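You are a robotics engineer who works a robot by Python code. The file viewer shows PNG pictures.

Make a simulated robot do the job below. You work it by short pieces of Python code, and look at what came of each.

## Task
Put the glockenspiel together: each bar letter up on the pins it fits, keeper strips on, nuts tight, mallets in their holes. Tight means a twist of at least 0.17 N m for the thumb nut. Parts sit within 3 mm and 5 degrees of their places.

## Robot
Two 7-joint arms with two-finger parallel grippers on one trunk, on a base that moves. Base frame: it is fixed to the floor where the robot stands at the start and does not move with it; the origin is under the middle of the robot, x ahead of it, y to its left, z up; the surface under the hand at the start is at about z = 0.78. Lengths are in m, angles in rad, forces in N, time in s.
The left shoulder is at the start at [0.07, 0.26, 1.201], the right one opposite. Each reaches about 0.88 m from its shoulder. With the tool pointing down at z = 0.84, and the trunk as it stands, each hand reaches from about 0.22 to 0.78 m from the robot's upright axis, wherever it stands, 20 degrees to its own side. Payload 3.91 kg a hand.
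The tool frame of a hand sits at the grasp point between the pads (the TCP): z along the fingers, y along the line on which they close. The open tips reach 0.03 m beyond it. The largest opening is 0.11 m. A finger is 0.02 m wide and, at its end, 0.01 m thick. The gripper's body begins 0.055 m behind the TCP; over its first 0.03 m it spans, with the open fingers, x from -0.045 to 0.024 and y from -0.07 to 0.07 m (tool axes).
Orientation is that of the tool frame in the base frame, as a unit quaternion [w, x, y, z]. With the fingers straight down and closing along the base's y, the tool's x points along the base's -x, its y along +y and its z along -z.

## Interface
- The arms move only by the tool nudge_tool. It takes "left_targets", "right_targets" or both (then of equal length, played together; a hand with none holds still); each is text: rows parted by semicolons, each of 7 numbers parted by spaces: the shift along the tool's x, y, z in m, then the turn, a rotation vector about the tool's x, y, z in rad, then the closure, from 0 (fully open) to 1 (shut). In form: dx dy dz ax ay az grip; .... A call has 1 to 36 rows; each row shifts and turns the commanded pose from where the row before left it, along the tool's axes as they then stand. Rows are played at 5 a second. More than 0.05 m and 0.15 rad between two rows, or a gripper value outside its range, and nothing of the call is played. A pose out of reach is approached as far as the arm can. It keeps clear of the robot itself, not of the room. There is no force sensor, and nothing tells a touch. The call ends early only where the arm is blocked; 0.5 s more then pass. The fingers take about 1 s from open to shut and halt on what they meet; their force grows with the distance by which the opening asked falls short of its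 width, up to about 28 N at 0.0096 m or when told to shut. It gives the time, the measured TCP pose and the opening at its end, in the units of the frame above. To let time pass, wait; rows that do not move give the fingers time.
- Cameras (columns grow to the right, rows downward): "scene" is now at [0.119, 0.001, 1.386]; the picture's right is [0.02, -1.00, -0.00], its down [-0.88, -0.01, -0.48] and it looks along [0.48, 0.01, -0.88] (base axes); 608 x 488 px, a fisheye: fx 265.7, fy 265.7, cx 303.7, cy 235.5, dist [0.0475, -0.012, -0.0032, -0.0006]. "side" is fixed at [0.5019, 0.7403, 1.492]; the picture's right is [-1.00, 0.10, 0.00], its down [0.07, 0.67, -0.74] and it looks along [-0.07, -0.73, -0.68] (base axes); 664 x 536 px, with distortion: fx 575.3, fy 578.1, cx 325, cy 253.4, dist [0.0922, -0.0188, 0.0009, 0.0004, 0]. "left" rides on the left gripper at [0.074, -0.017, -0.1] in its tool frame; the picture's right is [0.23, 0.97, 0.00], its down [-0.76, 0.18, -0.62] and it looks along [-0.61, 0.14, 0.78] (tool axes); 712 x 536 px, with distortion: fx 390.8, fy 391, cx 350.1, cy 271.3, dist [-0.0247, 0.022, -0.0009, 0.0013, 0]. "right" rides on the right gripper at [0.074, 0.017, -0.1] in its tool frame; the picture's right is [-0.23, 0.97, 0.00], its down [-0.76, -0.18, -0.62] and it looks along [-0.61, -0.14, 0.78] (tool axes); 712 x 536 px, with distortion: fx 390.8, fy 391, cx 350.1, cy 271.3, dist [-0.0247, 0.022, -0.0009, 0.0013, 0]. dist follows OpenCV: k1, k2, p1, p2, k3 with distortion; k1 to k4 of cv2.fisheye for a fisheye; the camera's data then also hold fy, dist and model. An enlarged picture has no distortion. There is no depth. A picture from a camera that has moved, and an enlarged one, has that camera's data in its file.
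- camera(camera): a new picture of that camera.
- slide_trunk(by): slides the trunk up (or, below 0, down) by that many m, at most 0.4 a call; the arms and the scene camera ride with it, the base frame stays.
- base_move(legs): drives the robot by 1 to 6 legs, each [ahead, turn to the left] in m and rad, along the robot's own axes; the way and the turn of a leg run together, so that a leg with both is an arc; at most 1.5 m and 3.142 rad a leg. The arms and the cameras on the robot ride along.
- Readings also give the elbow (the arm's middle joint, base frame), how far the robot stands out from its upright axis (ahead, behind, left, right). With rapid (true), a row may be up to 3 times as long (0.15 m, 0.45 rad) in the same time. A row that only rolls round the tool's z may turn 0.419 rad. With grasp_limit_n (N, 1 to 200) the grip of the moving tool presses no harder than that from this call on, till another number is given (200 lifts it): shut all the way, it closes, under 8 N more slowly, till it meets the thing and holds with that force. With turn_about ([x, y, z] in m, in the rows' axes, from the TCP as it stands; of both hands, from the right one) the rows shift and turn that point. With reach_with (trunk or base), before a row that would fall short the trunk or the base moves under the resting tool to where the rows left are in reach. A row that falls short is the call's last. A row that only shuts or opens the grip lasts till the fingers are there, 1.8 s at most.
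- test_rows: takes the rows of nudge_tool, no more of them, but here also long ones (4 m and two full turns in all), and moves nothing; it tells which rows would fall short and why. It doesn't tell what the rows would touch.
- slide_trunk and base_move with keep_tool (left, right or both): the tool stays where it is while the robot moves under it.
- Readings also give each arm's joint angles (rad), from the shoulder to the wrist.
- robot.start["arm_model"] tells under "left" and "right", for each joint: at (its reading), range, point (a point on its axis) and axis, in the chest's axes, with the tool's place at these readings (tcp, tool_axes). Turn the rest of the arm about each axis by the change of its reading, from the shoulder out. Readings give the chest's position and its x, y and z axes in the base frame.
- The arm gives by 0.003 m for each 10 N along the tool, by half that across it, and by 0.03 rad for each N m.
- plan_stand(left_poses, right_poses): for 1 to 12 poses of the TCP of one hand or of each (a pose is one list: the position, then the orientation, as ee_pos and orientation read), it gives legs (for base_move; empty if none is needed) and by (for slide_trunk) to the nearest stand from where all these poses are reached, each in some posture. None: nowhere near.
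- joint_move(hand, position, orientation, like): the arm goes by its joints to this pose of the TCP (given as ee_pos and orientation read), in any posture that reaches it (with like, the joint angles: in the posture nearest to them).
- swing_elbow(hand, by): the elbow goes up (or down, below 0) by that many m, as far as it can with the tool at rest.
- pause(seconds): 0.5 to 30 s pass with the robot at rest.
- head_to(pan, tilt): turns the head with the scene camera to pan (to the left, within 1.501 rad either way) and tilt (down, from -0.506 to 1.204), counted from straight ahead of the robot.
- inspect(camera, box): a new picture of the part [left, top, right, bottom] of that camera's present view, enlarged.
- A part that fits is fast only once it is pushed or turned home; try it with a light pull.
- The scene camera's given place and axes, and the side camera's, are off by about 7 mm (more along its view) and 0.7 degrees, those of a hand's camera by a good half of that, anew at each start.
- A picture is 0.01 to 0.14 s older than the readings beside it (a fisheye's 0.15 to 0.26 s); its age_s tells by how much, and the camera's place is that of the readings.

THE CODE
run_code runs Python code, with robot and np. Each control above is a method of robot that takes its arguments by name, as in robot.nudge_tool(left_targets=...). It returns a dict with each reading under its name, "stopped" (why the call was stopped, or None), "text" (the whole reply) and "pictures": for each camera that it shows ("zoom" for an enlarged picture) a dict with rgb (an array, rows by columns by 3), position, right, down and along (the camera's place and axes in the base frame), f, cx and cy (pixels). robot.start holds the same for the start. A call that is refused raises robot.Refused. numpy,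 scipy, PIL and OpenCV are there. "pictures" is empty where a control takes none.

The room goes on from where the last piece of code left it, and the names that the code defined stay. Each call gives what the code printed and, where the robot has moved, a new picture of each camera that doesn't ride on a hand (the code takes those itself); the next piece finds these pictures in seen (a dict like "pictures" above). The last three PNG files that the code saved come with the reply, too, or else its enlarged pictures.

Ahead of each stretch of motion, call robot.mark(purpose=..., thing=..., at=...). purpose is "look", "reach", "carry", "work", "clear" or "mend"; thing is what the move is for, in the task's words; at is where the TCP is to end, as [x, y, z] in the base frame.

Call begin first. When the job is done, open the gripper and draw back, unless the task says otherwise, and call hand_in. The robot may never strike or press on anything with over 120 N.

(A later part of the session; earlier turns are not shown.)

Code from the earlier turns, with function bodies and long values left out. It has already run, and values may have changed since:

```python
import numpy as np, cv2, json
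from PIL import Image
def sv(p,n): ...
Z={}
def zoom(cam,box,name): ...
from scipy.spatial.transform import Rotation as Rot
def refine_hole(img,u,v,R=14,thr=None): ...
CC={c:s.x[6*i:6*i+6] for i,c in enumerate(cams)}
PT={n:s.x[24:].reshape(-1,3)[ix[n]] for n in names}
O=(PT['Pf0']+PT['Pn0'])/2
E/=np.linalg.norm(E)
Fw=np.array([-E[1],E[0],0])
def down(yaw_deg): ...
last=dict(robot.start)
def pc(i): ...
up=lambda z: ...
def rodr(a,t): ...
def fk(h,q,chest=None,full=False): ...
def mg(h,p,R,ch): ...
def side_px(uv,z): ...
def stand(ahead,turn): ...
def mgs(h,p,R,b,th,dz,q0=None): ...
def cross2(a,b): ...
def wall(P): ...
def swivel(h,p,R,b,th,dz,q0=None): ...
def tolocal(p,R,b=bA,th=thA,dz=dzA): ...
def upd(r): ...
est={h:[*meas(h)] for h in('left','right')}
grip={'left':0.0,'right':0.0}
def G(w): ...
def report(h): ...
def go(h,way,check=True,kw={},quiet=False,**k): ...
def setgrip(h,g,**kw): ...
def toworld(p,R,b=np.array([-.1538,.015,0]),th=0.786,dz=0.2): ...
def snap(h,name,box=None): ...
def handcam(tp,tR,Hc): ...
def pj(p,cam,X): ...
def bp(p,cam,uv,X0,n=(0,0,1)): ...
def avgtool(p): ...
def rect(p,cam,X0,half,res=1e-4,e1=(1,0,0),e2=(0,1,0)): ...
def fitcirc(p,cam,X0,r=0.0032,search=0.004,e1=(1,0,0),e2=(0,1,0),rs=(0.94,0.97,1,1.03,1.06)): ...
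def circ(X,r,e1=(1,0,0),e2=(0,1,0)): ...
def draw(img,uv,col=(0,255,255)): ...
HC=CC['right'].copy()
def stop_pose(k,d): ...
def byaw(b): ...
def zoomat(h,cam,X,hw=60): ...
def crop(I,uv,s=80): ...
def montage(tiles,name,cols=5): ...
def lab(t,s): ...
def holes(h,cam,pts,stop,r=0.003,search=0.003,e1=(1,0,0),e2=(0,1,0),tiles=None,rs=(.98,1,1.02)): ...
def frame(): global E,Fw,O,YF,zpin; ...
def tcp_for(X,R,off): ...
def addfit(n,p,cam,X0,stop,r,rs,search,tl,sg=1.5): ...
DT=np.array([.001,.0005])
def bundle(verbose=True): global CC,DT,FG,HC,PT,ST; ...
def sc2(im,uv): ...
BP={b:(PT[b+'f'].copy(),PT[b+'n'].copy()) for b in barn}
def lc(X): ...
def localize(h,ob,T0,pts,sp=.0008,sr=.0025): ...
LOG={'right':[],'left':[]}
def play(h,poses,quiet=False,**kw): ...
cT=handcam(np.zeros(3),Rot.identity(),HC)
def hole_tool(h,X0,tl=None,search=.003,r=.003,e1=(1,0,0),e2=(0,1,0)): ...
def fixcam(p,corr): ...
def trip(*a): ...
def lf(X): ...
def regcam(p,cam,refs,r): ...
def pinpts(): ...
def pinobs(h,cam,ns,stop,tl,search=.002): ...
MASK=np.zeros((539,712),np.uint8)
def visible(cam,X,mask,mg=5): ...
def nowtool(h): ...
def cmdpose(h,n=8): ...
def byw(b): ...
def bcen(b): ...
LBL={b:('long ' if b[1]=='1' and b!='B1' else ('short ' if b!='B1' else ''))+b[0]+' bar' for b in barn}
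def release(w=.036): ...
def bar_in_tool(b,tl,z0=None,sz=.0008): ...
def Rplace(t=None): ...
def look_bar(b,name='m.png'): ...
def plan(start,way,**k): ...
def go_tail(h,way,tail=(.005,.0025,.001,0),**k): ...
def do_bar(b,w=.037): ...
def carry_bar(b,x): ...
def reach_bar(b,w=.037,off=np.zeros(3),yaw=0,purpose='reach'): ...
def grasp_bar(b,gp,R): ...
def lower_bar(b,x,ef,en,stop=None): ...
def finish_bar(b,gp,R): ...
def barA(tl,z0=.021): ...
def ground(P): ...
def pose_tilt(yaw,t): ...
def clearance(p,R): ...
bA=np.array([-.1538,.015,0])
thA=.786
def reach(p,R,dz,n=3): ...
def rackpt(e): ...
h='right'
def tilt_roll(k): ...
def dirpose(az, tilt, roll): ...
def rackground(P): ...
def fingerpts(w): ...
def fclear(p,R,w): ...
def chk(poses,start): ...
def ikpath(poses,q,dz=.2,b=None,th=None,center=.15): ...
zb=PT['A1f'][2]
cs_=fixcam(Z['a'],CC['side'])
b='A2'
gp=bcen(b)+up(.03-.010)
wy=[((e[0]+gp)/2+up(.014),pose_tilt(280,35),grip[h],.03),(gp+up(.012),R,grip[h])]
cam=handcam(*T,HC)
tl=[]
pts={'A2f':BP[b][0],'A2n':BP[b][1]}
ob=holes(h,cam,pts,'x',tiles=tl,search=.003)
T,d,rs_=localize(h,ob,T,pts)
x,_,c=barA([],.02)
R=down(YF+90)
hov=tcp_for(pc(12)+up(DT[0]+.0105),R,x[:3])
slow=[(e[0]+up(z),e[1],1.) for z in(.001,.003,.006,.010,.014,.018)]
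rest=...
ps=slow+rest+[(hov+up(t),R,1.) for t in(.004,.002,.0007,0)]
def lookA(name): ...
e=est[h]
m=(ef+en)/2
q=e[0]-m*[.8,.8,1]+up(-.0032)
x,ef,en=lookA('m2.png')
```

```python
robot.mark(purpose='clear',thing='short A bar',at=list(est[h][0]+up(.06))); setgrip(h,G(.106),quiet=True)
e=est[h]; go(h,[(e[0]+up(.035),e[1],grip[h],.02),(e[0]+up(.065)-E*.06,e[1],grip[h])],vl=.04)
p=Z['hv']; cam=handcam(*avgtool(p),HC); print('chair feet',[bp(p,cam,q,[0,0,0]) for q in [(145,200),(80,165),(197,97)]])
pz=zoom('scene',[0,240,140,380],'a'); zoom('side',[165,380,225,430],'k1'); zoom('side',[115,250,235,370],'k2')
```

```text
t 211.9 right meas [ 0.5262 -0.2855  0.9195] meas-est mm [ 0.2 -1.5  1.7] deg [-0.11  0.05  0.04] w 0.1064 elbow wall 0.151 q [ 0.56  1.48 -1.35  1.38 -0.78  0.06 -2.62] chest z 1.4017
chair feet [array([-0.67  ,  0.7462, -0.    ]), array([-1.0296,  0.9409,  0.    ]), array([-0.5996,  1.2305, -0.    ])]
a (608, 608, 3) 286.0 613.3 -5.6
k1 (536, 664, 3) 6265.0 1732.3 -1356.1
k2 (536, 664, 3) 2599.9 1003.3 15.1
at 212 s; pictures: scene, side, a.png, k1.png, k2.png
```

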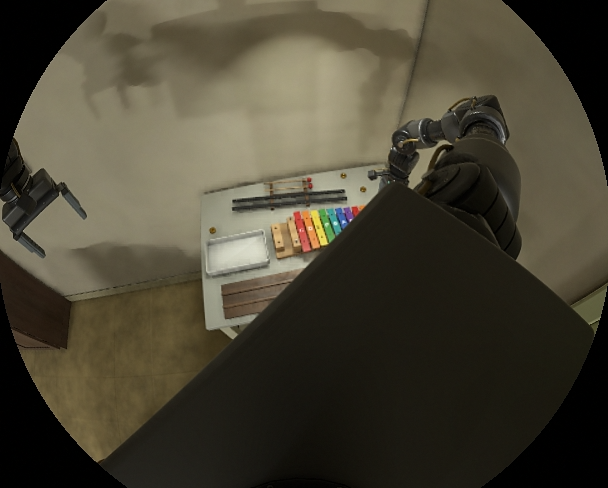

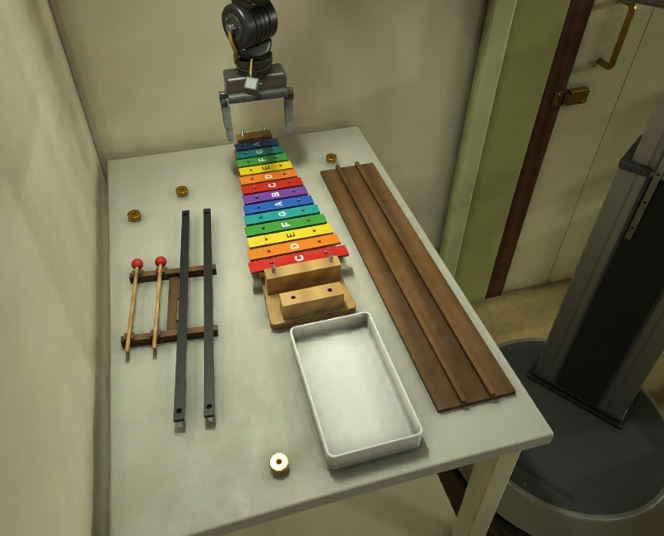

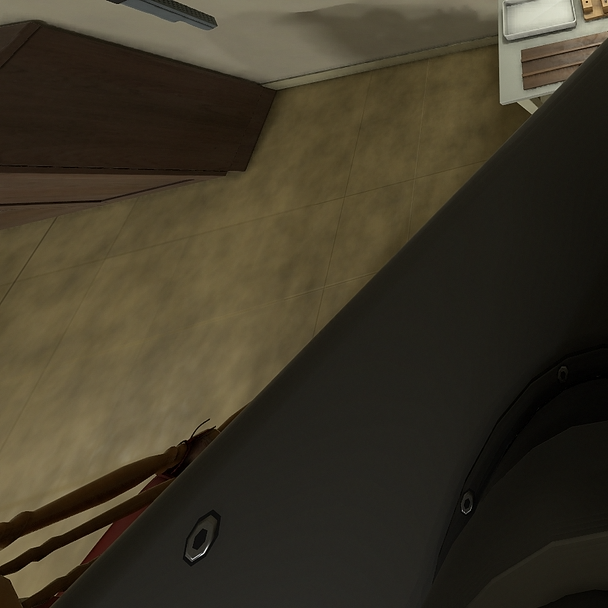

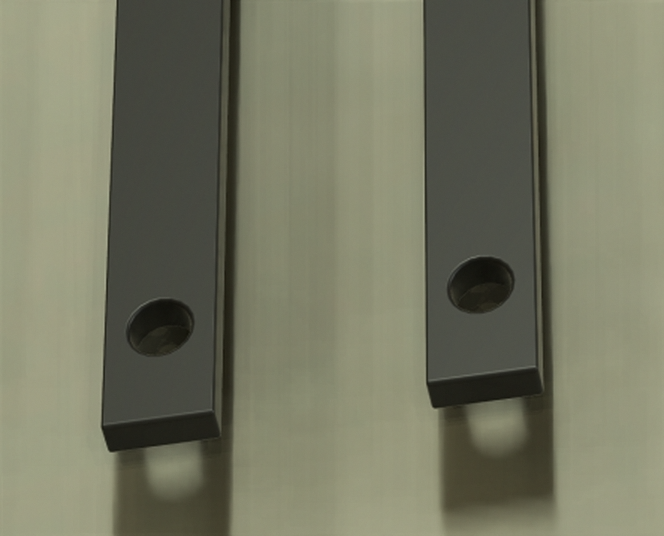

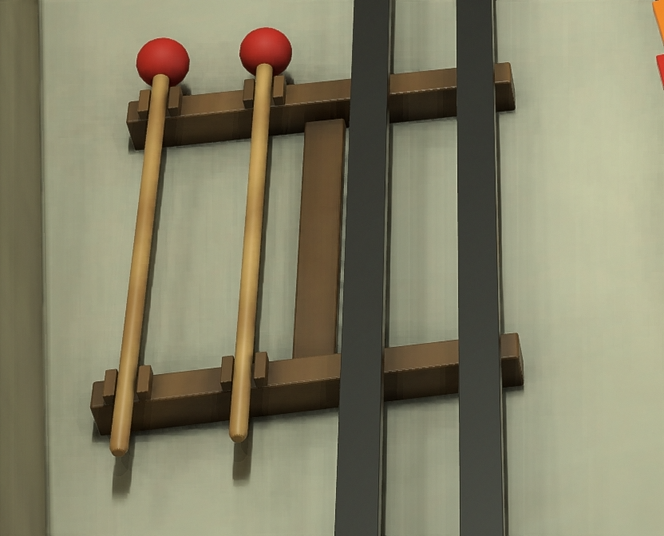

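```python
c=fixcam(Z['a'],CC['scene']); print('cabinet',[bp(Z['a'],c,q,[0,0,0]) for q in [(277,90),(246,170)]])
c=fixcam(Z['k1'],CC['side']); zk=PT['KnL'][2]; print('zk',zk)
for n in ['KnL','KfL']:
    X,r,sc=fitcirc(Z['k1'],c,PT[n],r=.004,search=.002,rs=(.9,.95,1,1.05,1.1)); print(n,(X-PT[n])*1e3,r)
a=[bp(Z['k1'],c,q,[0,0,zk]) for q in [(427,383),(541,367)]]; print('width',np.linalg.norm(a[0]-a[1]),'end beyond hole',np.linalg.norm((a[0]+a[1])/2-PT['KnL']))
print('thickness',[ (t,np.round(pj(Z['k1'],c,a[0]-up(t)),1).tolist()) for t in(.005,.006,.007)])
for n in ['N1','N2','N3','N4','MBn','MBf','MTn','MTf']: print(n,PT[n])
bB=bA+.13*np.array([np.cos(thA),np.sin(thA),0])
def mB(p,R,dz,q0=None):
    m,q=mgs('right',p,R,bB,thA,dz,q0); P=fk('right',q,[0,0,1.2+dz],True)[2]; return '%5.2f w%4.2f J7 %5.2f'%(m,wall(Rot.from_euler('z',thA).apply(P[3])+bB),q[6])
Kn=(PT['KnL']+PT['KnR'])/2;Kf=(PT['KfL']+PT['KfR'])/2; Sn=(PT['SLn']+PT['SRn'])/2; Sf=(PT['SLf']+PT['SRf'])/2
for nm,p,y in [('Kn',Kn+up(.02),273),('Kf',Kf+up(.02),273),('Sn',Sn+up(.03),283),('Sf',Sf+up(.03),277)]+[(n,PT[n]+up(.025),190) for n in ['N1','N2','N3','N4','SRn','SRf','SLn','SLf']]:
    print(nm.ljust(4),' | '.join(mB(p,down(y),dz,np.array([.6,1.,-1.5,1.5,-.7,0,-np.radians(y-190)-.5])) for dz in(0,.05,.1,.15,.2)))
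```

```text
cabinet [array([0.472 , 1.8584, 0.    ]), array([0.0942, 1.7878, 0.    ])]
zk 0.8011274933014597
KnL [0.  0.4 0. ] 0.004200000000000001
KfL [0.1 0.2 0. ] 0.004200000000000001
width 0.014141884244776803 end beyond hole 0.013637071532319849
thickness [(0.005, [432.4, 405.0]), (0.006, [433.5, 409.4]), (0.007, [434.5, 413.7])]
N1 [ 0.3752 -0.3421  0.7924]
N2 [ 0.6923 -0.2482  0.7924]
N3 [ 0.777  -0.1761  0.7924]
N4 [0.5193 0.3597 0.7924]
MBn [ 0.7092 -0.0267  0.7989]
MBf [ 0.7481 -0.0244  0.7992]
MTn [0.6982 0.1647 0.7984]
MTf [0.737  0.1669 0.7989]
Kn    0.25 w0.34 J7 -1.96 |  0.33 w0.35 J7 -2.02 |  0.42 w0.36 J7 -2.09 |  0.51 w0.38 J7 -2.16 |  0.62 w0.40 J7 -2.22
Kf    0.26 w0.36 J7 -2.08 |  0.34 w0.37 J7 -2.13 |  0.43 w0.38 J7 -2.19 |  0.53 w0.41 J7 -2.24 |  0.64 w0.44 J7 -2.28
Sn    0.24 w0.19 J7 -2.26 |  0.32 w0.19 J7 -2.31 |  0.42 w0.20 J7 -2.35 |  0.53 w0.20 J7 -2.40 |  0.55 w0.21 J7 -2.45
Sf    0.47 w0.20 J7 -2.19 |  0.54 w0.20 J7 -2.25 |  0.63 w0.20 J7 -2.29 |  0.66 w0.21 J7 -2.34 |  0.61 w0.22 J7 -2.39
N1    0.50 w0.22 J7 -1.06 |  0.59 w0.21 J7 -1.03 |  0.71 w0.20 J7 -1.01 |  0.84 w0.19 J7 -1.00 |  0.84 w0.19 J7 -1.00
N2    0.31 w0.23 J7 -1.41 |  0.45 w0.25 J7 -1.39 |  0.55 w0.27 J7 -1.40 |  0.49 w0.31 J7 -1.37 |  0.23 w0.34 J7 -0.81
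N3    0.34 w0.37 J7 -1.38 |  0.25 w0.38 J7 -1.15 |  0.05 w0.38 J7 -0.65 | -0.03 w0.38 J7 -0.39 | -0.06 w0.37 J7 -0.38
N4    0.28 w0.62 J7 -0.04 |  0.29 w0.62 J7 -0.13 |  0.30 w0.63 J7 -0.27 |  0.32 w0.64 J7 -0.48 |  0.37 w0.68 J7 -0.75
SRn   0.52 w0.19 J7 -1.10 |  0.64 w0.20 J7 -1.01 |  0.77 w0.20 J7 -0.95 |  0.89 w0.20 J7 -0.94 |  1.00 w0.20 J7 -0.96
SRf   0.59 w0.19 J7 -1.15 |  0.69 w0.19 J7 -1.07 |  0.81 w0.20 J7 -1.01 |  0.93 w0.20 J7 -1.01 |  1.07 w0.21 J7 -1.05
SLn  -0.00 w0.32 J7  0.32 |  0.10 w0.33 J7  0.21 |  0.23 w0.32 J7  0.07 |  0.35 w0.32 J7 -0.08 |  0.45 w0.32 J7 -0.26
SLf   0.13 w0.31 J7 -0.06 |  0.21 w0.32 J7 -0.13 |  0.29 w0.32 J7 -0.23 |  0.37 w0.33 J7 -0.34 |  0.45 w0.34 J7 -0.46
at 212 s; pictures: none, as the robot has not moved
```

```python
DK=.0085; zk=PT['KnL'][2]
def kyaw(L,Rr_): d=L-Rr_; return np.degrees(np.arctan2(d[1],d[0]))+180
gp=Kn+up(.03-DK); R=down(kyaw(PT['KnL'],PT['KnR']))
robot.mark(purpose='reach',thing='near keeper strip',at=list(gp))
r=upd(robot.base_move(legs=[[0.13,0.0]])); print(last['robot x, y, heading'],last['chest position'],last['chest axes'])
LOG[h]=[]; p,T=nowtool(h); est[h]=[*T]; e=est[h]
go(h,[(gp+up(.075),R,G(.028),.04),(gp+up(.022),R,G(.028))],acc=4)
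p,T=nowtool(h); cam=handcam(*T,HC); I=p['rgb'].copy()
for k in 'nf':
    u=PT['K%sL'%k]-PT['K%sR'%k]; u/=np.linalg.norm(u); v=np.array([-u[1],u[0],0]); c0=(PT['K%sL'%k]+PT['K%sR'%k])/2
    for s in(1,-1): draw(I,pj(p,cam,np.array([c0+u*t+v*s*.007 for t in(-.07,.06)])))
Image.fromarray(I).save('o.png'); sv(p,'hv.png')
```

```text
[-0.0611, 0.103, 0.79] [-0.0642, 0.1055, 1.4014] [[0.7052, 0.709, 0.0007], [-0.709, 0.7052, 0.0002], [-0.0003, -0.0006, 1.0]]
t 216.7 right meas [0.624  0.0612 0.8451] meas-est mm [0.2 0.8 0.5] deg [-0.08  0.08  0.04] w 0.0519 elbow wall 0.382 q [ 0.79  0.93 -1.29  1.12 -1.04 -0.23 -2.35] chest z 1.4019
at 217 s; pictures: scene, side, o.png, hv.png
```

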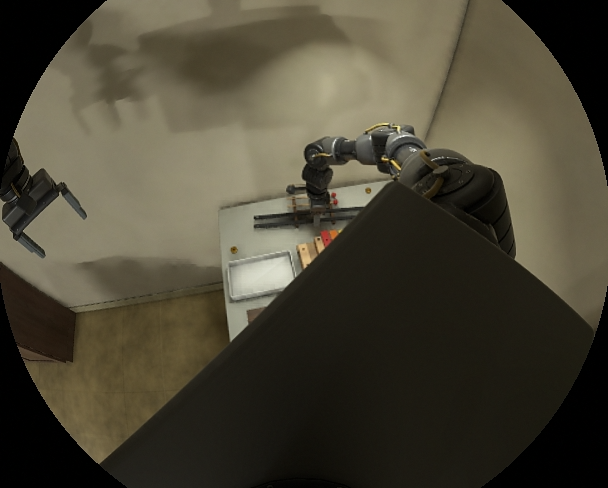

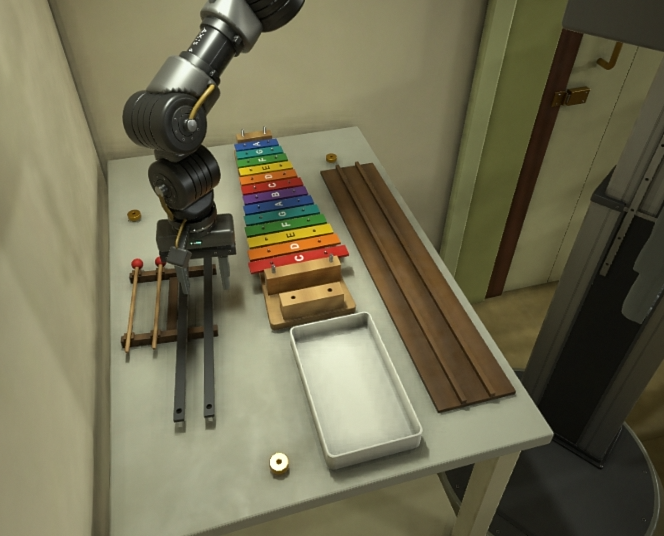

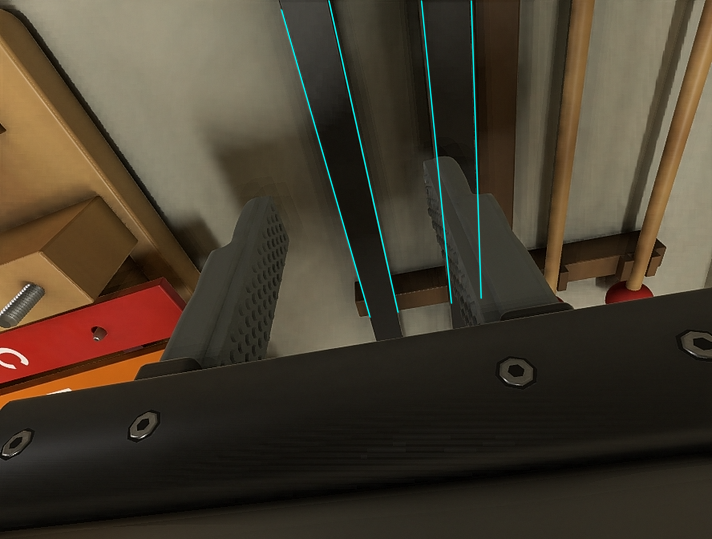

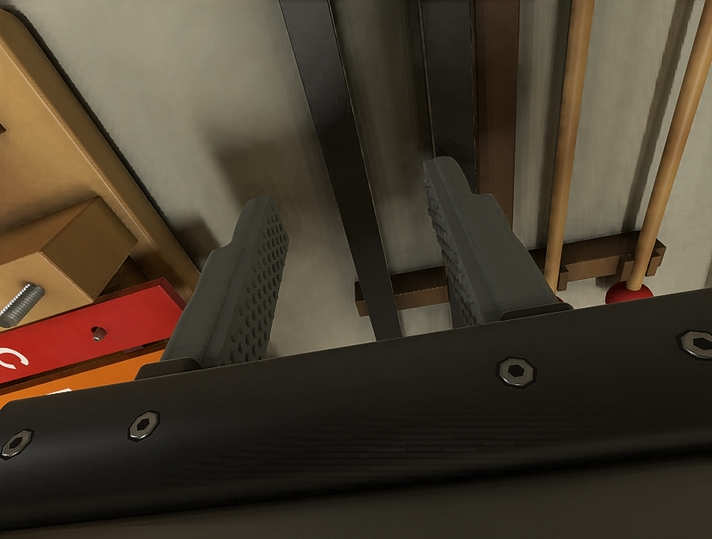

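```python
r=robot.camera(camera='right'); print({k:v for k,v in r.items() if k!='pictures'})
sv(r['pictures']['right'],'hv.png')
```

```text
{'stopped': None, 'text': 'taken', 'taken': ''}
at 217 s; pictures: hv.png
```

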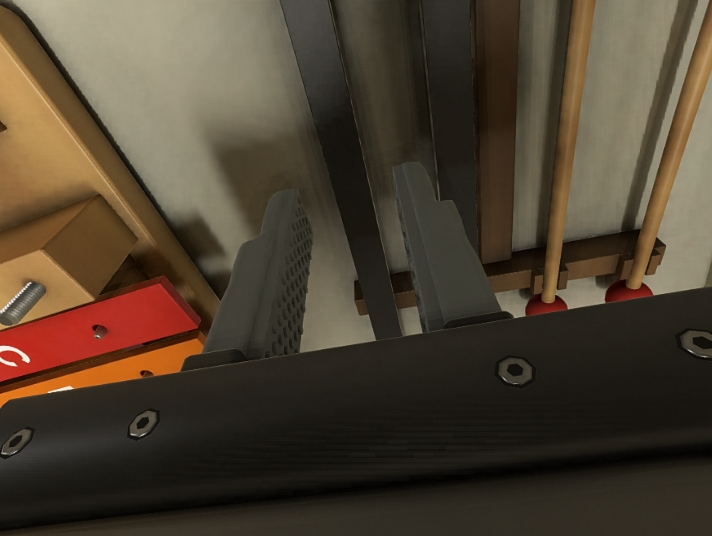

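```python
p,T=nowtool(h); cam=handcam(*T,HC); tl=[]; ob=pinobs(h,cam,['Pf0'],'x',tl); T,d,rs_=localize(h,ob,T,pinpts()); print(d*1e3,rs_); est[h]=[*T]
go(h,[(np.r_[gp[:2],T[0][2]-.008],R,grip[h],.004),(gp,R,grip[h])],vl=.015,acc=2,quiet=True); play(h,[(gp,R,1.),(gp,R,1.)],grasp_limit_n=20)
def strip_line(z,tl=None):
    """centre line of the held strip in tool axes, at top-face depth z: (y0, slope, width)"""
    out=[]
    for xc in (.045,.02,-.03,-.05):
        X0=np.array([xc,0,z]); p=zoomat(h,cT,X0,hw=70); im,g=rect(p,cT,X0,.011); 
        prof=cv2.GaussianBlur(im[:,70:150].mean(1),(0,0),1.0); gr=np.linalg.norm(np.gradient(prof,axis=0),axis=1)
        ys=[]
        for s in(-1,1):
            m=(abs(g-s*.007)<.0017); k=np.argmax(gr*m); ys.append(g[k])
        out.append((xc,*ys))
        if tl is not None:
            I=np.clip(im*1.5,0,255).astype(np.uint8)
            for y in ys: cv2.line(I,(70,int((y+.011)/1e-4)),(150,int((y+.011)/1e-4)),(0,255,255),1)
            tl.append(I)
    o=np.array(out); c=(o[:,1]+o[:,2])/2; k=np.polyfit(o[:,0],c,1); return k[1],k[0],o[:,2]-o[:,1],c
p,Tg=nowtool(h); cam=handcam(*Tg,HC); ob=pinobs(h,cam,['Pf0'],'x',[]) if visible(cam,PT['Pf0'],MASK) else []
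if ob: Tg,d,rs_=localize(h,ob,Tg,pinpts()); print(d*1e3)
HL,HR=[Tg[1].inv().apply(PT[n]-Tg[0]) for n in('KnL','KnR')]; print(HL,HR); tl=[]; print(strip_line((HL[2]+HR[2])/2,tl)); montage(tl,'m.png'); sv(p,'hv.png'); print(last['right_grip_width'])
```

```text
[-0.3111 -0.0093  0.3675 -0.1052  0.3955 -0.0797] [0.1]
t 219.9 right meas [0.6251 0.0612 0.8213] meas-est mm [ 1.3  0.8 -1.3] deg [ 0.   -0.16  0.2 ] w 0.0129 elbow wall 0.392 q [ 0.77  0.89 -1.3   1.04 -0.99 -0.22 -2.4 ] chest z 1.4019
[ 0.2149 -0.0004  0.0205] [-0.2154 -0.0015  0.0209]
(np.float64(0.0002631094257854146), np.float64(0.0001625135427952315), array([0.0138, 0.0137, 0.0147, 0.0135]), array([ 0.0002,  0.0002,  0.0006, -0.0001]))
0.0129
at 220 s; pictures: scene, side, m.png, hv.png
```

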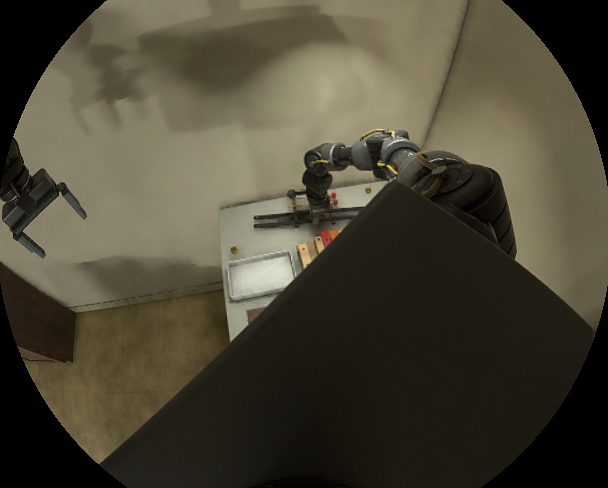

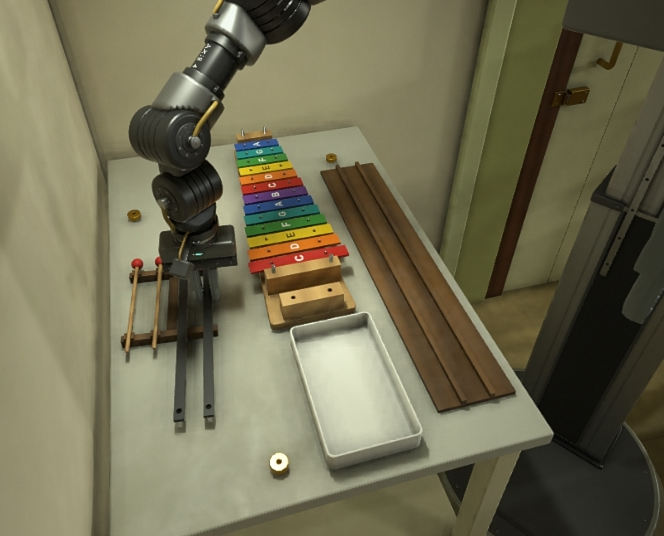

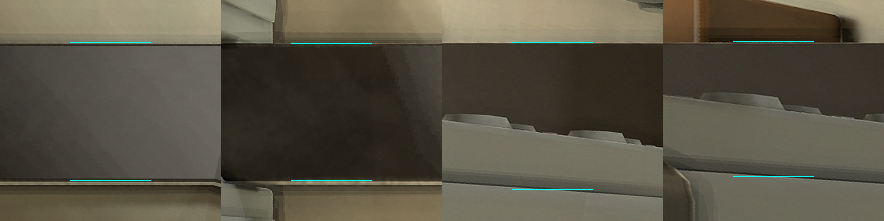

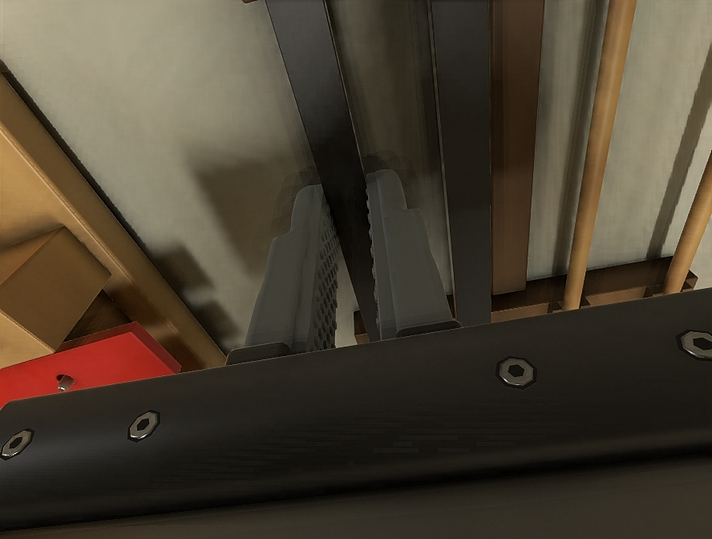

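```python
HL=np.array([HL[0],.0005,HL[2]]);HR=np.array([HR[0],-.0002,HR[2]]); zst=PT['SLn'][2]+DT[1]; print(zst)
def keeper_pose(k,HL,HR,top):
    a,b=PT['SL'+k]*[1,1,0]+up(top),PT['SR'+k]*[1,1,0]+up(top); R0=down(kyaw(a,b))
    u=R0.apply(HL-HR); u/=np.linalg.norm(u); w=(a-b)/np.linalg.norm(a-b); R=Rot.from_rotvec(np.cross(u,w))*R0
    return (a+b)/2-R.apply((HL+HR)/2),R
def carry_keeper(k,name):
    hov,R=keeper_pose(k,HL,HR,zst+.011); e=est[h]
    robot.mark(purpose='carry',thing=name,at=list(hov-up(.026)))
    slow=[(e[0]+up(z),e[1],1.) for z in(.001,.003,.006,.010,.015,.021)]
    rest=plan((slow[-1][0],e[1],1.),[(np.r_[e[0][:2],hov[2]+.012],e[1],1.,.02),(hov+up(.012),R,1.,.006),(hov+up(.006),R,1.)],vl=.028,acc=4)
    ps=slow+rest[1:]+[(hov+up(t),R,1.) for t in(.004,.002,.0007,0)]; t=chk(ps,e); print(len(ps),t); assert 'every' in t
    play(h,ps); assert last['right_grip_width']>.01
est[h]=[*Tg]; carry_keeper('n','near keeper strip')
p,T=nowtool(h); sv(p,'hv.png'); zoom('side',[300,225,360,273],'k1'); zoom('side',[225,100,305,165],'k2')
```

```text
0.8531357964407202
25 every row is in reach
t 225.0 right meas [ 0.4669 -0.1662  0.8852] meas-est mm [-0.6  0.7  0.4] deg [ 0.19  0.19 -0.31] w 0.0129 elbow wall 0.209 q [ 0.29  1.53 -1.43  1.86 -0.45 -0.3  -2.44] chest z 1.4019
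k1 (536, 664, 3) 6362.8 276.8 316.3
k2 (536, 664, 3) 4796.8 830.1 1266.1
at 225 s; pictures: scene, side, hv.png, k1.png, k2.png
```

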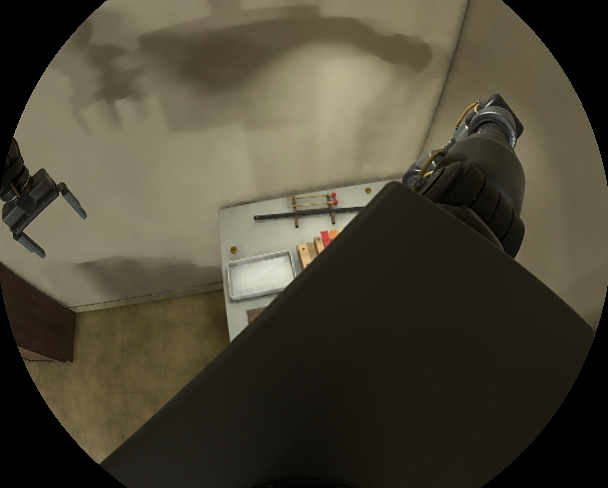

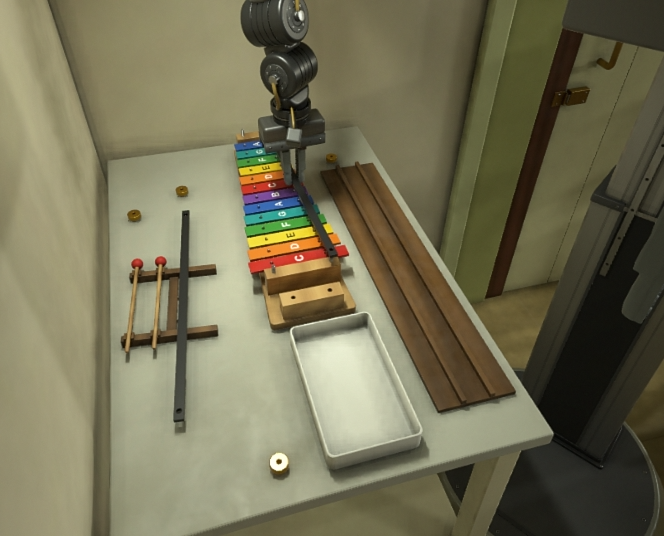

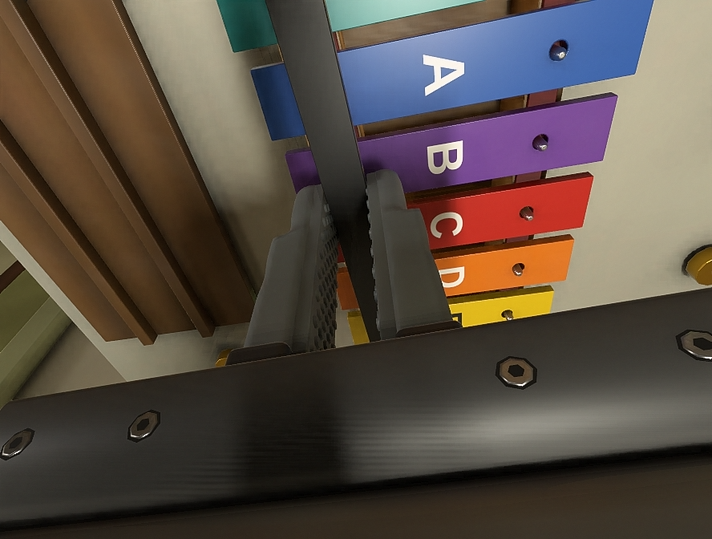

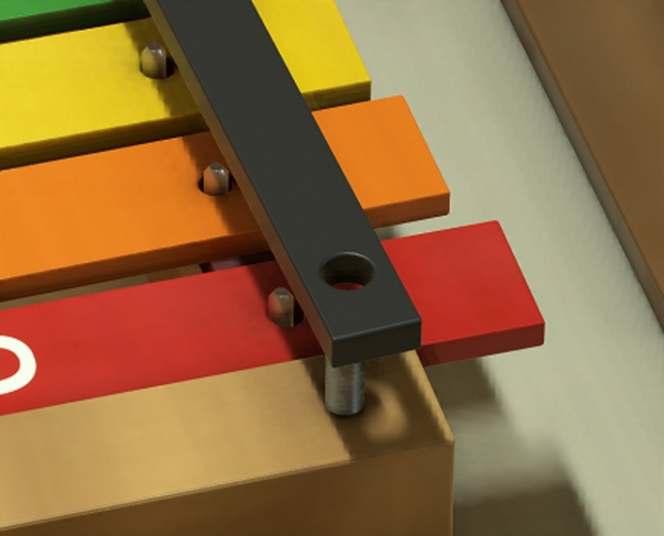

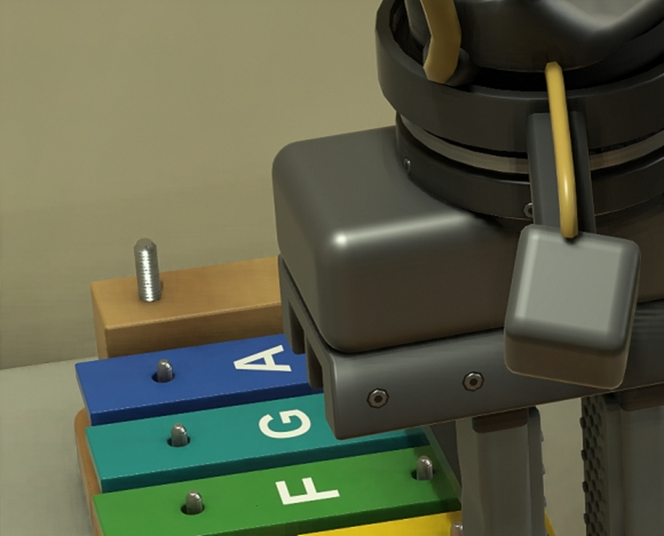

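```python
def look_keeper(k,box,pins,name='m.png'):
    p,T=nowtool(h); cam=handcam(*T,HC); tl=[]
    ob=pinobs(h,cam,[n for n in pins if visible(cam,PT[n]+up(DT[0]),MASK*0)],'x',tl); T,d,rs_=localize(h,ob,T,pinpts(),sr=.002); est[h]=[*T]; print('loc',np.round(d*1e3,1),rs_)
    L=T[0]+T[1].apply(HL); Rr_=T[0]+T[1].apply(HR); top=up(DT[1])
    print('by hand: L-stud',lf(L-PT['SL'+k]-top),'R-stud',lf(Rr_-PT['SR'+k]-top))
    pz=robot.inspect(camera='side',box=box)['pictures']['zoom']; c=fixcam(pz,CC['side']); X,r,sc=fitcirc(pz,c,L,r=.0042,search=.003,rs=(1,))
    I=pz['rgb'].copy(); draw(I,pj(pz,c,circ(X,r))); draw(I,pj(pz,c,circ(PT['SL'+k]+top-up(.016),.003)),(255,0,255)); Image.fromarray(I).save('k1.png')
    print('by side: L-stud',lf(X-PT['SL'+k]-top),'side-hand',lf(X-L)); montage(tl,name); return L,Rr_,X
L,Rr_,X=look_keeper('n',[300,225,360,273],['Pf5','Pf6','Pf7','Pf8'])
```

```text
loc [ 0.2 -0.4  0.   0.5  0.  -0.7] [0.6 1.5 0.9 0.3]
by hand: L-stud [-0.1  0.5 11.5] R-stud [ 0.1 -2.5 10.2]
by side: L-stud [-0.8 -0.1 11.5] side-hand [-0.7 -0.6  0. ]
at 225 s; pictures: k1.png, m.png
```

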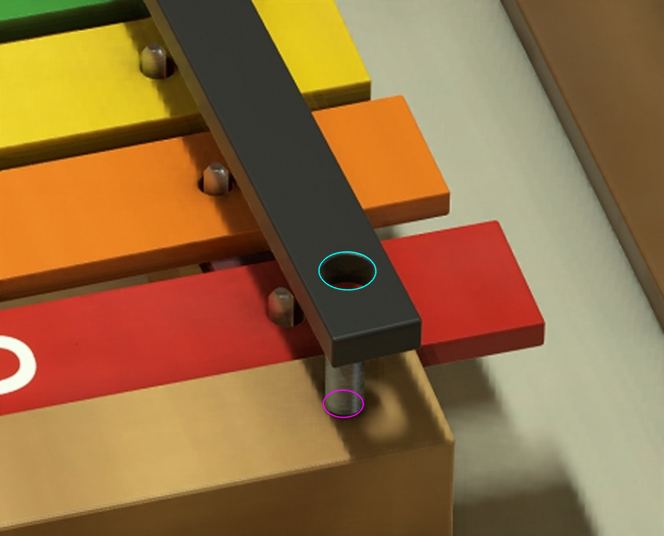

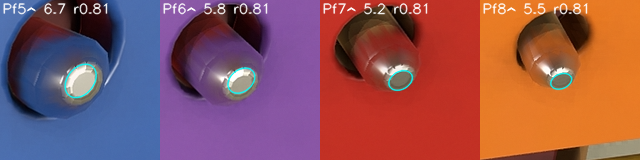

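```python
def adj_keeper(dl,dr,da,dz,n=2):
    e=est[h]; q=e[0]+Fw*(dl+dr)/2+E*da+up(dz); R=Rot.from_euler('z',(dr-dl)/.43)*e[1]
    play(h,[(np.r_[q[:2],e[0][2]+dz*(i+1)/n],R,1.) for i in range(n)])
adj_keeper(-.0001,.0022,.0003,-.003)
L,Rr_,X=look_keeper('n',[300,225,360,273],['Pf5','Pf6','Pf7','Pf8'])
```

```text
t 225.8 right meas [ 0.4695 -0.1664  0.8823] meas-est mm [1.8 0.8 0.6] deg [-0.11 -0.    0.27] w 0.0129 elbow wall 0.213 q [ 0.29  1.52 -1.43  1.85 -0.45 -0.3  -2.46] chest z 1.4019
loc [ 0.   0.2 -0.5  0.7  0.3 -0.7] [0.2 0.9 1.  0.2]
by hand: L-stud [-0.   0.4  7.9] R-stud [-0.1  1.2  6.7]
by side: L-stud [-0.4 -0.2  7.9] side-hand [-0.4 -0.6  0. ]
at 226 s; pictures: scene, side, k1.png, m.png
```

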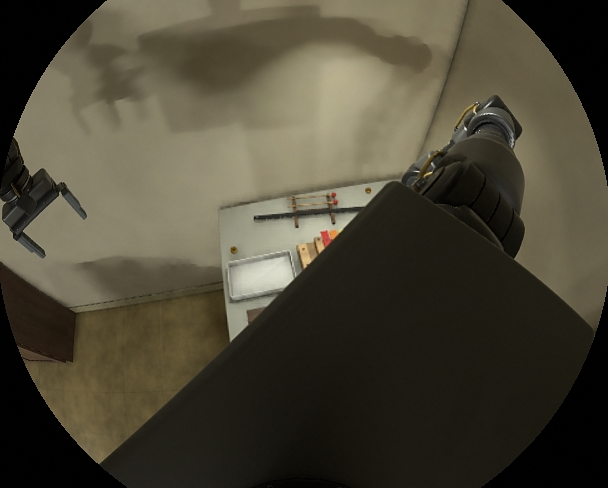

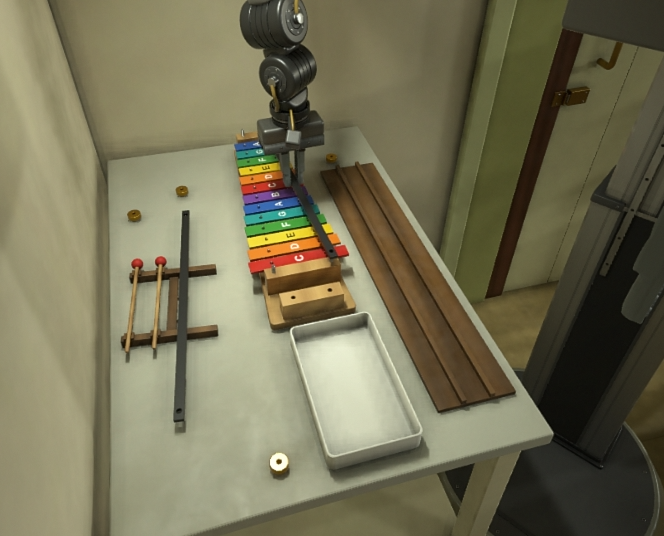

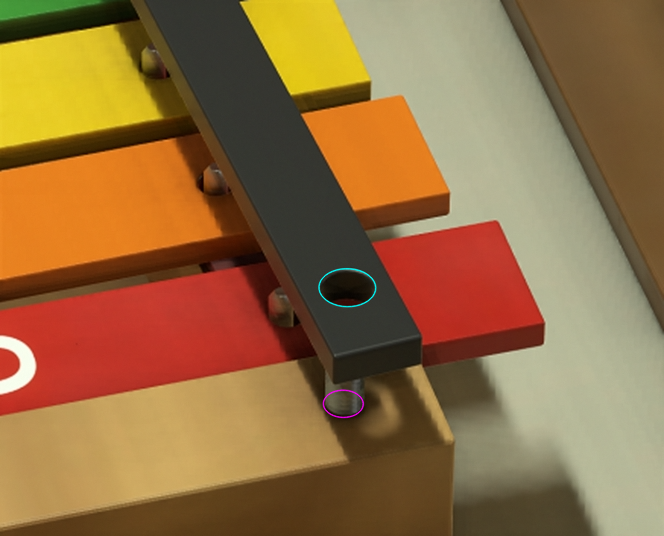

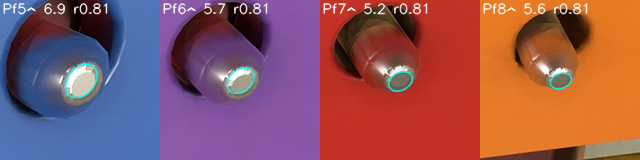

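```python
adj_keeper(0,-.0010,.0001,-.007,n=4)
L,Rr_,X=look_keeper('n',[300,225,360,273],['Pf5','Pf6','Pf7','Pf8'])
```

```text
t 226.8 right meas [ 0.4678 -0.1676  0.8748] meas-est mm [-0.1 -0.7  0.7] deg [-0.08 -0.01  0.04] w 0.0129 elbow wall 0.214 q [ 0.29  1.5  -1.44  1.83 -0.44 -0.3  -2.46] chest z 1.4018
loc [ 0.2  1.   0.1  0.7 -0.  -0.6] [0.5 1.2 1.2 0.2]
by hand: L-stud [ 0.2 -0.3  1.5] R-stud [ 0.2 -0.4  0.4]
by side: L-stud [ 0.1 -1.2  1.5] side-hand [-0.2 -0.9  0. ]
at 227 s; pictures: scene, side, k1.png, m.png
```

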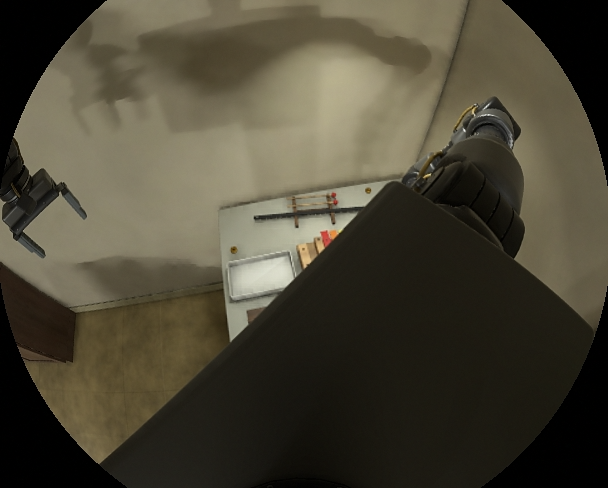

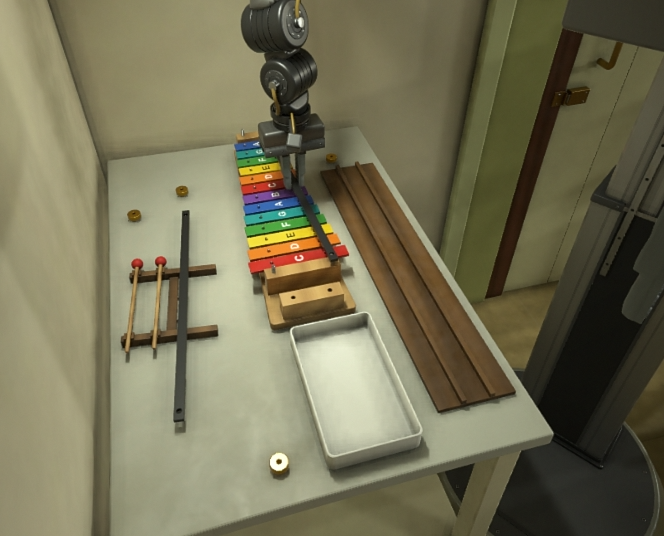

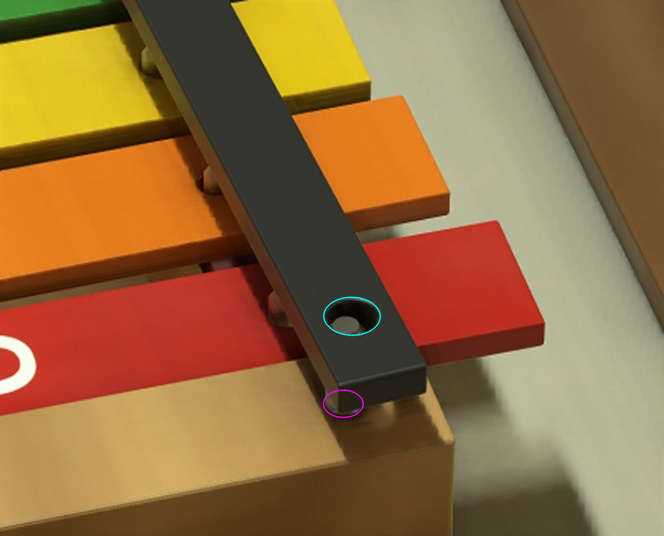

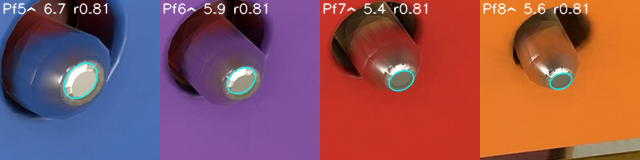

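```python
adj_keeper(.0006,0,0,-.0105,n=4)
L,Rr_,X=look_keeper('n',[300,225,360,273],['Pf5','Pf6','Pf7','Pf8'])
assert abs((X-L)@E)<.0012 and (L[2]+Rr_[2])/2<zst-.008
robot.mark(purpose='clear',thing='near keeper strip',at=list(est[h][0]+up(.04))); setgrip(h,G(.028),quiet=True)
gp=Kf+up(.03-DK); R=down(kyaw(PT['KfL'],PT['KfR'])); e=est[h]
robot.mark(purpose='reach',thing='far keeper strip',at=list(gp))
go(h,[(e[0]+up(.035),e[1],G(.028),.02),(gp+up(.07),R,G(.028),.035),(gp+up(.022),R,G(.028))],acc=4)
p,T=nowtool(h); cam=handcam(*T,HC); I=p['rgb'].copy()
u=PT['KfL']-PT['KfR']; u/=np.linalg.norm(u); v=np.array([-u[1],u[0],0])
for s in(1,-1): draw(I,pj(p,cam,np.array([Kf+u*t+v*s*.007 for t in(-.07,.06)])))
Image.fromarray(I).save('o.png'); zoom('side',[225,110,365,280],'k2')
```

```text
t 227.9 right meas [ 0.4694 -0.1675  0.8646] meas-est mm [ 1.8 -0.4  0.3] deg [-0.06 -0.05  0.11] w 0.0129 elbow wall 0.214 q [ 0.28  1.48 -1.44  1.8  -0.44 -0.29 -2.47] chest z 1.4019
loc [ 0.2  0.4 -0.4  0.7  0.2 -0.8] [0.2 0.8 1.3 0.4]
by hand: L-stud [ 0.7  1.3 -9.5] R-stud [ 0.7  1.1 -9.8]
by side: L-stud [ 1.3 -1.7 -9.5] side-hand [ 0.6 -3.   0. ]
t 231.8 right meas [0.6625 0.0643 0.8466] meas-est mm [-1.1  1.5  2. ] deg [-0.24 -0.25  0.04] w 0.0279 elbow wall 0.411 q [ 0.86  0.86 -1.3   0.88 -1.06 -0.16 -2.49] chest z 1.4014
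k2 (536, 664, 3) 1832.0 427.1 452.0
at 232 s; pictures: scene, side, m.png, o.png, k2.png
```

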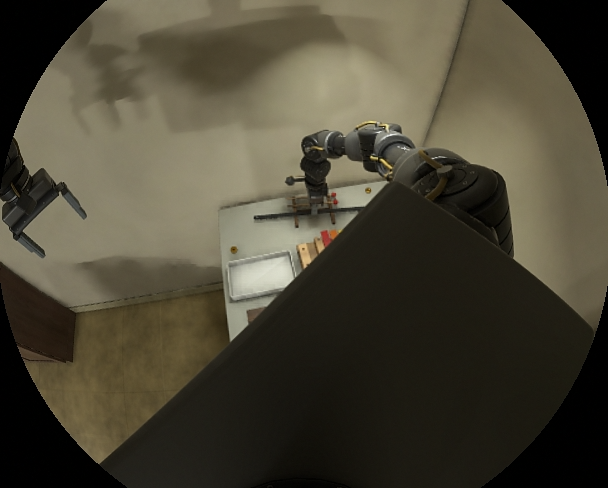

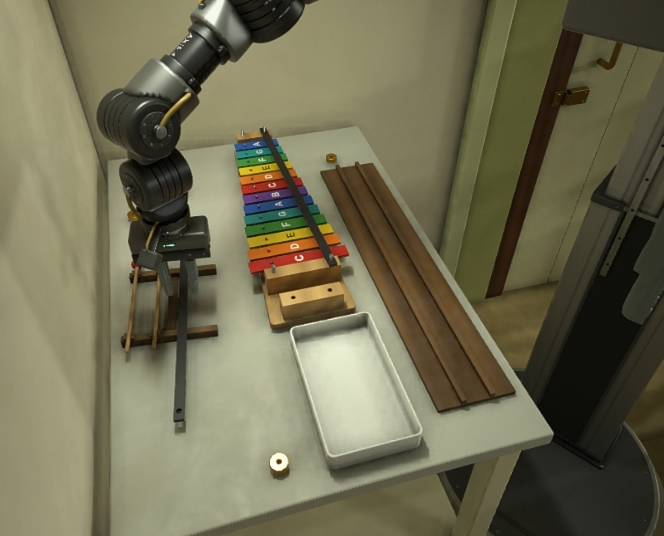

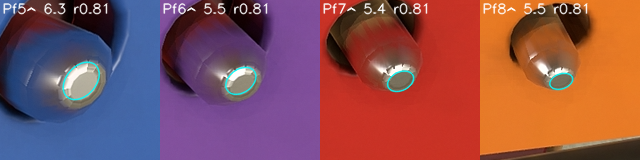

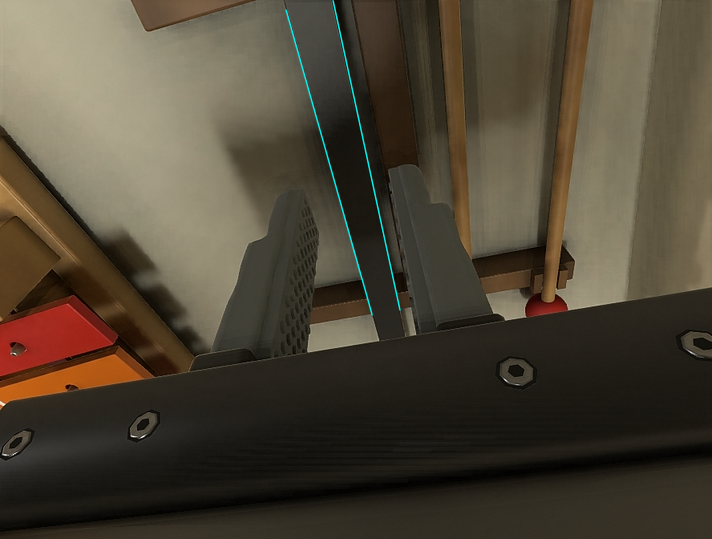

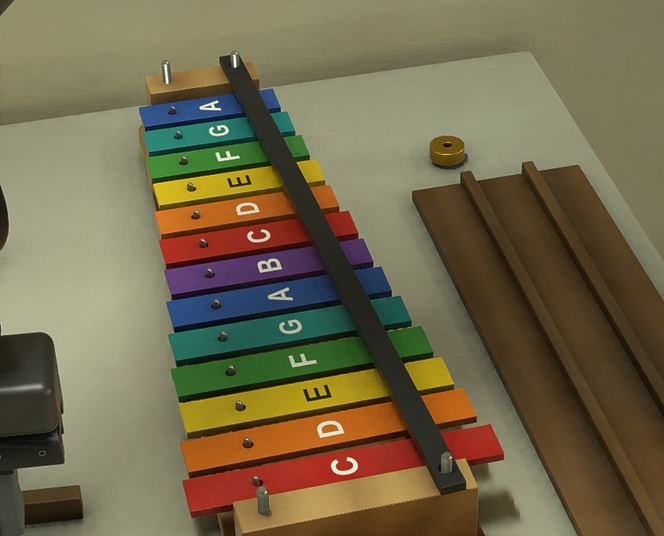

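```python
tl=[]; ob=pinobs(h,cam,['Pf0'],'x',tl); T,d,rs_=localize(h,ob,T,pinpts()); print(d*1e3,rs_); est[h]=[*T]
go(h,[(np.r_[gp[:2],T[0][2]-.008],R,grip[h],.004),(gp,R,grip[h])],vl=.015,acc=2,quiet=True); play(h,[(gp,R,1.),(gp,R,1.)])
p,Tg=nowtool(h); HL,HR=[Tg[1].inv().apply(PT[n]-Tg[0]) for n in('KfL','KfR')]; print(HL,HR)
def strip_edge(z):
    o=[]
    for xc in (.055,.035,.02,-.02,-.035,-.05):
        X0=np.array([xc,0,z]); p=zoomat(h,cT,X0,hw=70); im,g=rect(p,cT,X0,.011); prof=cv2.GaussianBlur(im[:,70:150].mean(1),(0,0),1.0); gr=np.linalg.norm(np.gradient(prof,axis=0),axis=1)
        o.append((xc,g[np.argmax(gr*(abs(g+.007)<.0012))]))
    o=np.array(o); print(o[:,1]*1e3); return np.polyfit(o[:,0],o[:,1],1)
k=strip_edge((HL[2]+HR[2])/2); print(k); assert abs(k[0])<.006 and abs(HL[2]-.0215)<.0025
HL=np.array([HL[0],.0001,HL[2]]);HR=np.array([HR[0],.0001,HR[2]]); est[h]=[*Tg]
carry_keeper('f','far keeper strip')
L,Rr_,X=look_keeper('f',[245,235,305,283],['Pf4','Pf5','Pf6','Pf7'][:0]+['Pn5'][:0]) if False else (None,None,None)
p,T=nowtool(h); sv(p,'hv.png'); zoom('side',[245,235,305,283],'k1'); zoom('side',[205,100,285,165],'k2')
```

```text
[-0.1257  0.2186 -0.021   0.0291 -0.0168 -0.3472] [0.]
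t 234.2 right meas [0.6643 0.0624 0.8238] meas-est mm [ 0.7 -0.4  1.2] deg [0.4  0.25 0.2 ] w 0.0132 elbow wall 0.432 q [ 0.85  0.79 -1.33  0.74 -1.01 -0.1  -2.56] chest z 1.4015
[ 0.216  -0.0005  0.0234] [-0.2145 -0.0017  0.0201]
[-6.8 -6.8 -6.7 -6.9 -6.9 -7. ]
[ 0.002  -0.0069]
24 every row is in reach
t 239.4 right meas [ 0.5372 -0.1552  0.8873] meas-est mm [-1.7 -0.1  1.4] deg [-0.2  -0.12 -0.44] w 0.0132 elbow wall 0.223 q [ 0.4   1.48 -1.34  1.66 -0.63 -0.16 -2.37] chest z 1.4014
k1 (536, 664, 3) 6380.3 885.8 206.0
k2 (536, 664, 3) 4801.8 995.9 1266.8
at 239 s; pictures: scene, side, hv.png, k1.png, k2.png
```

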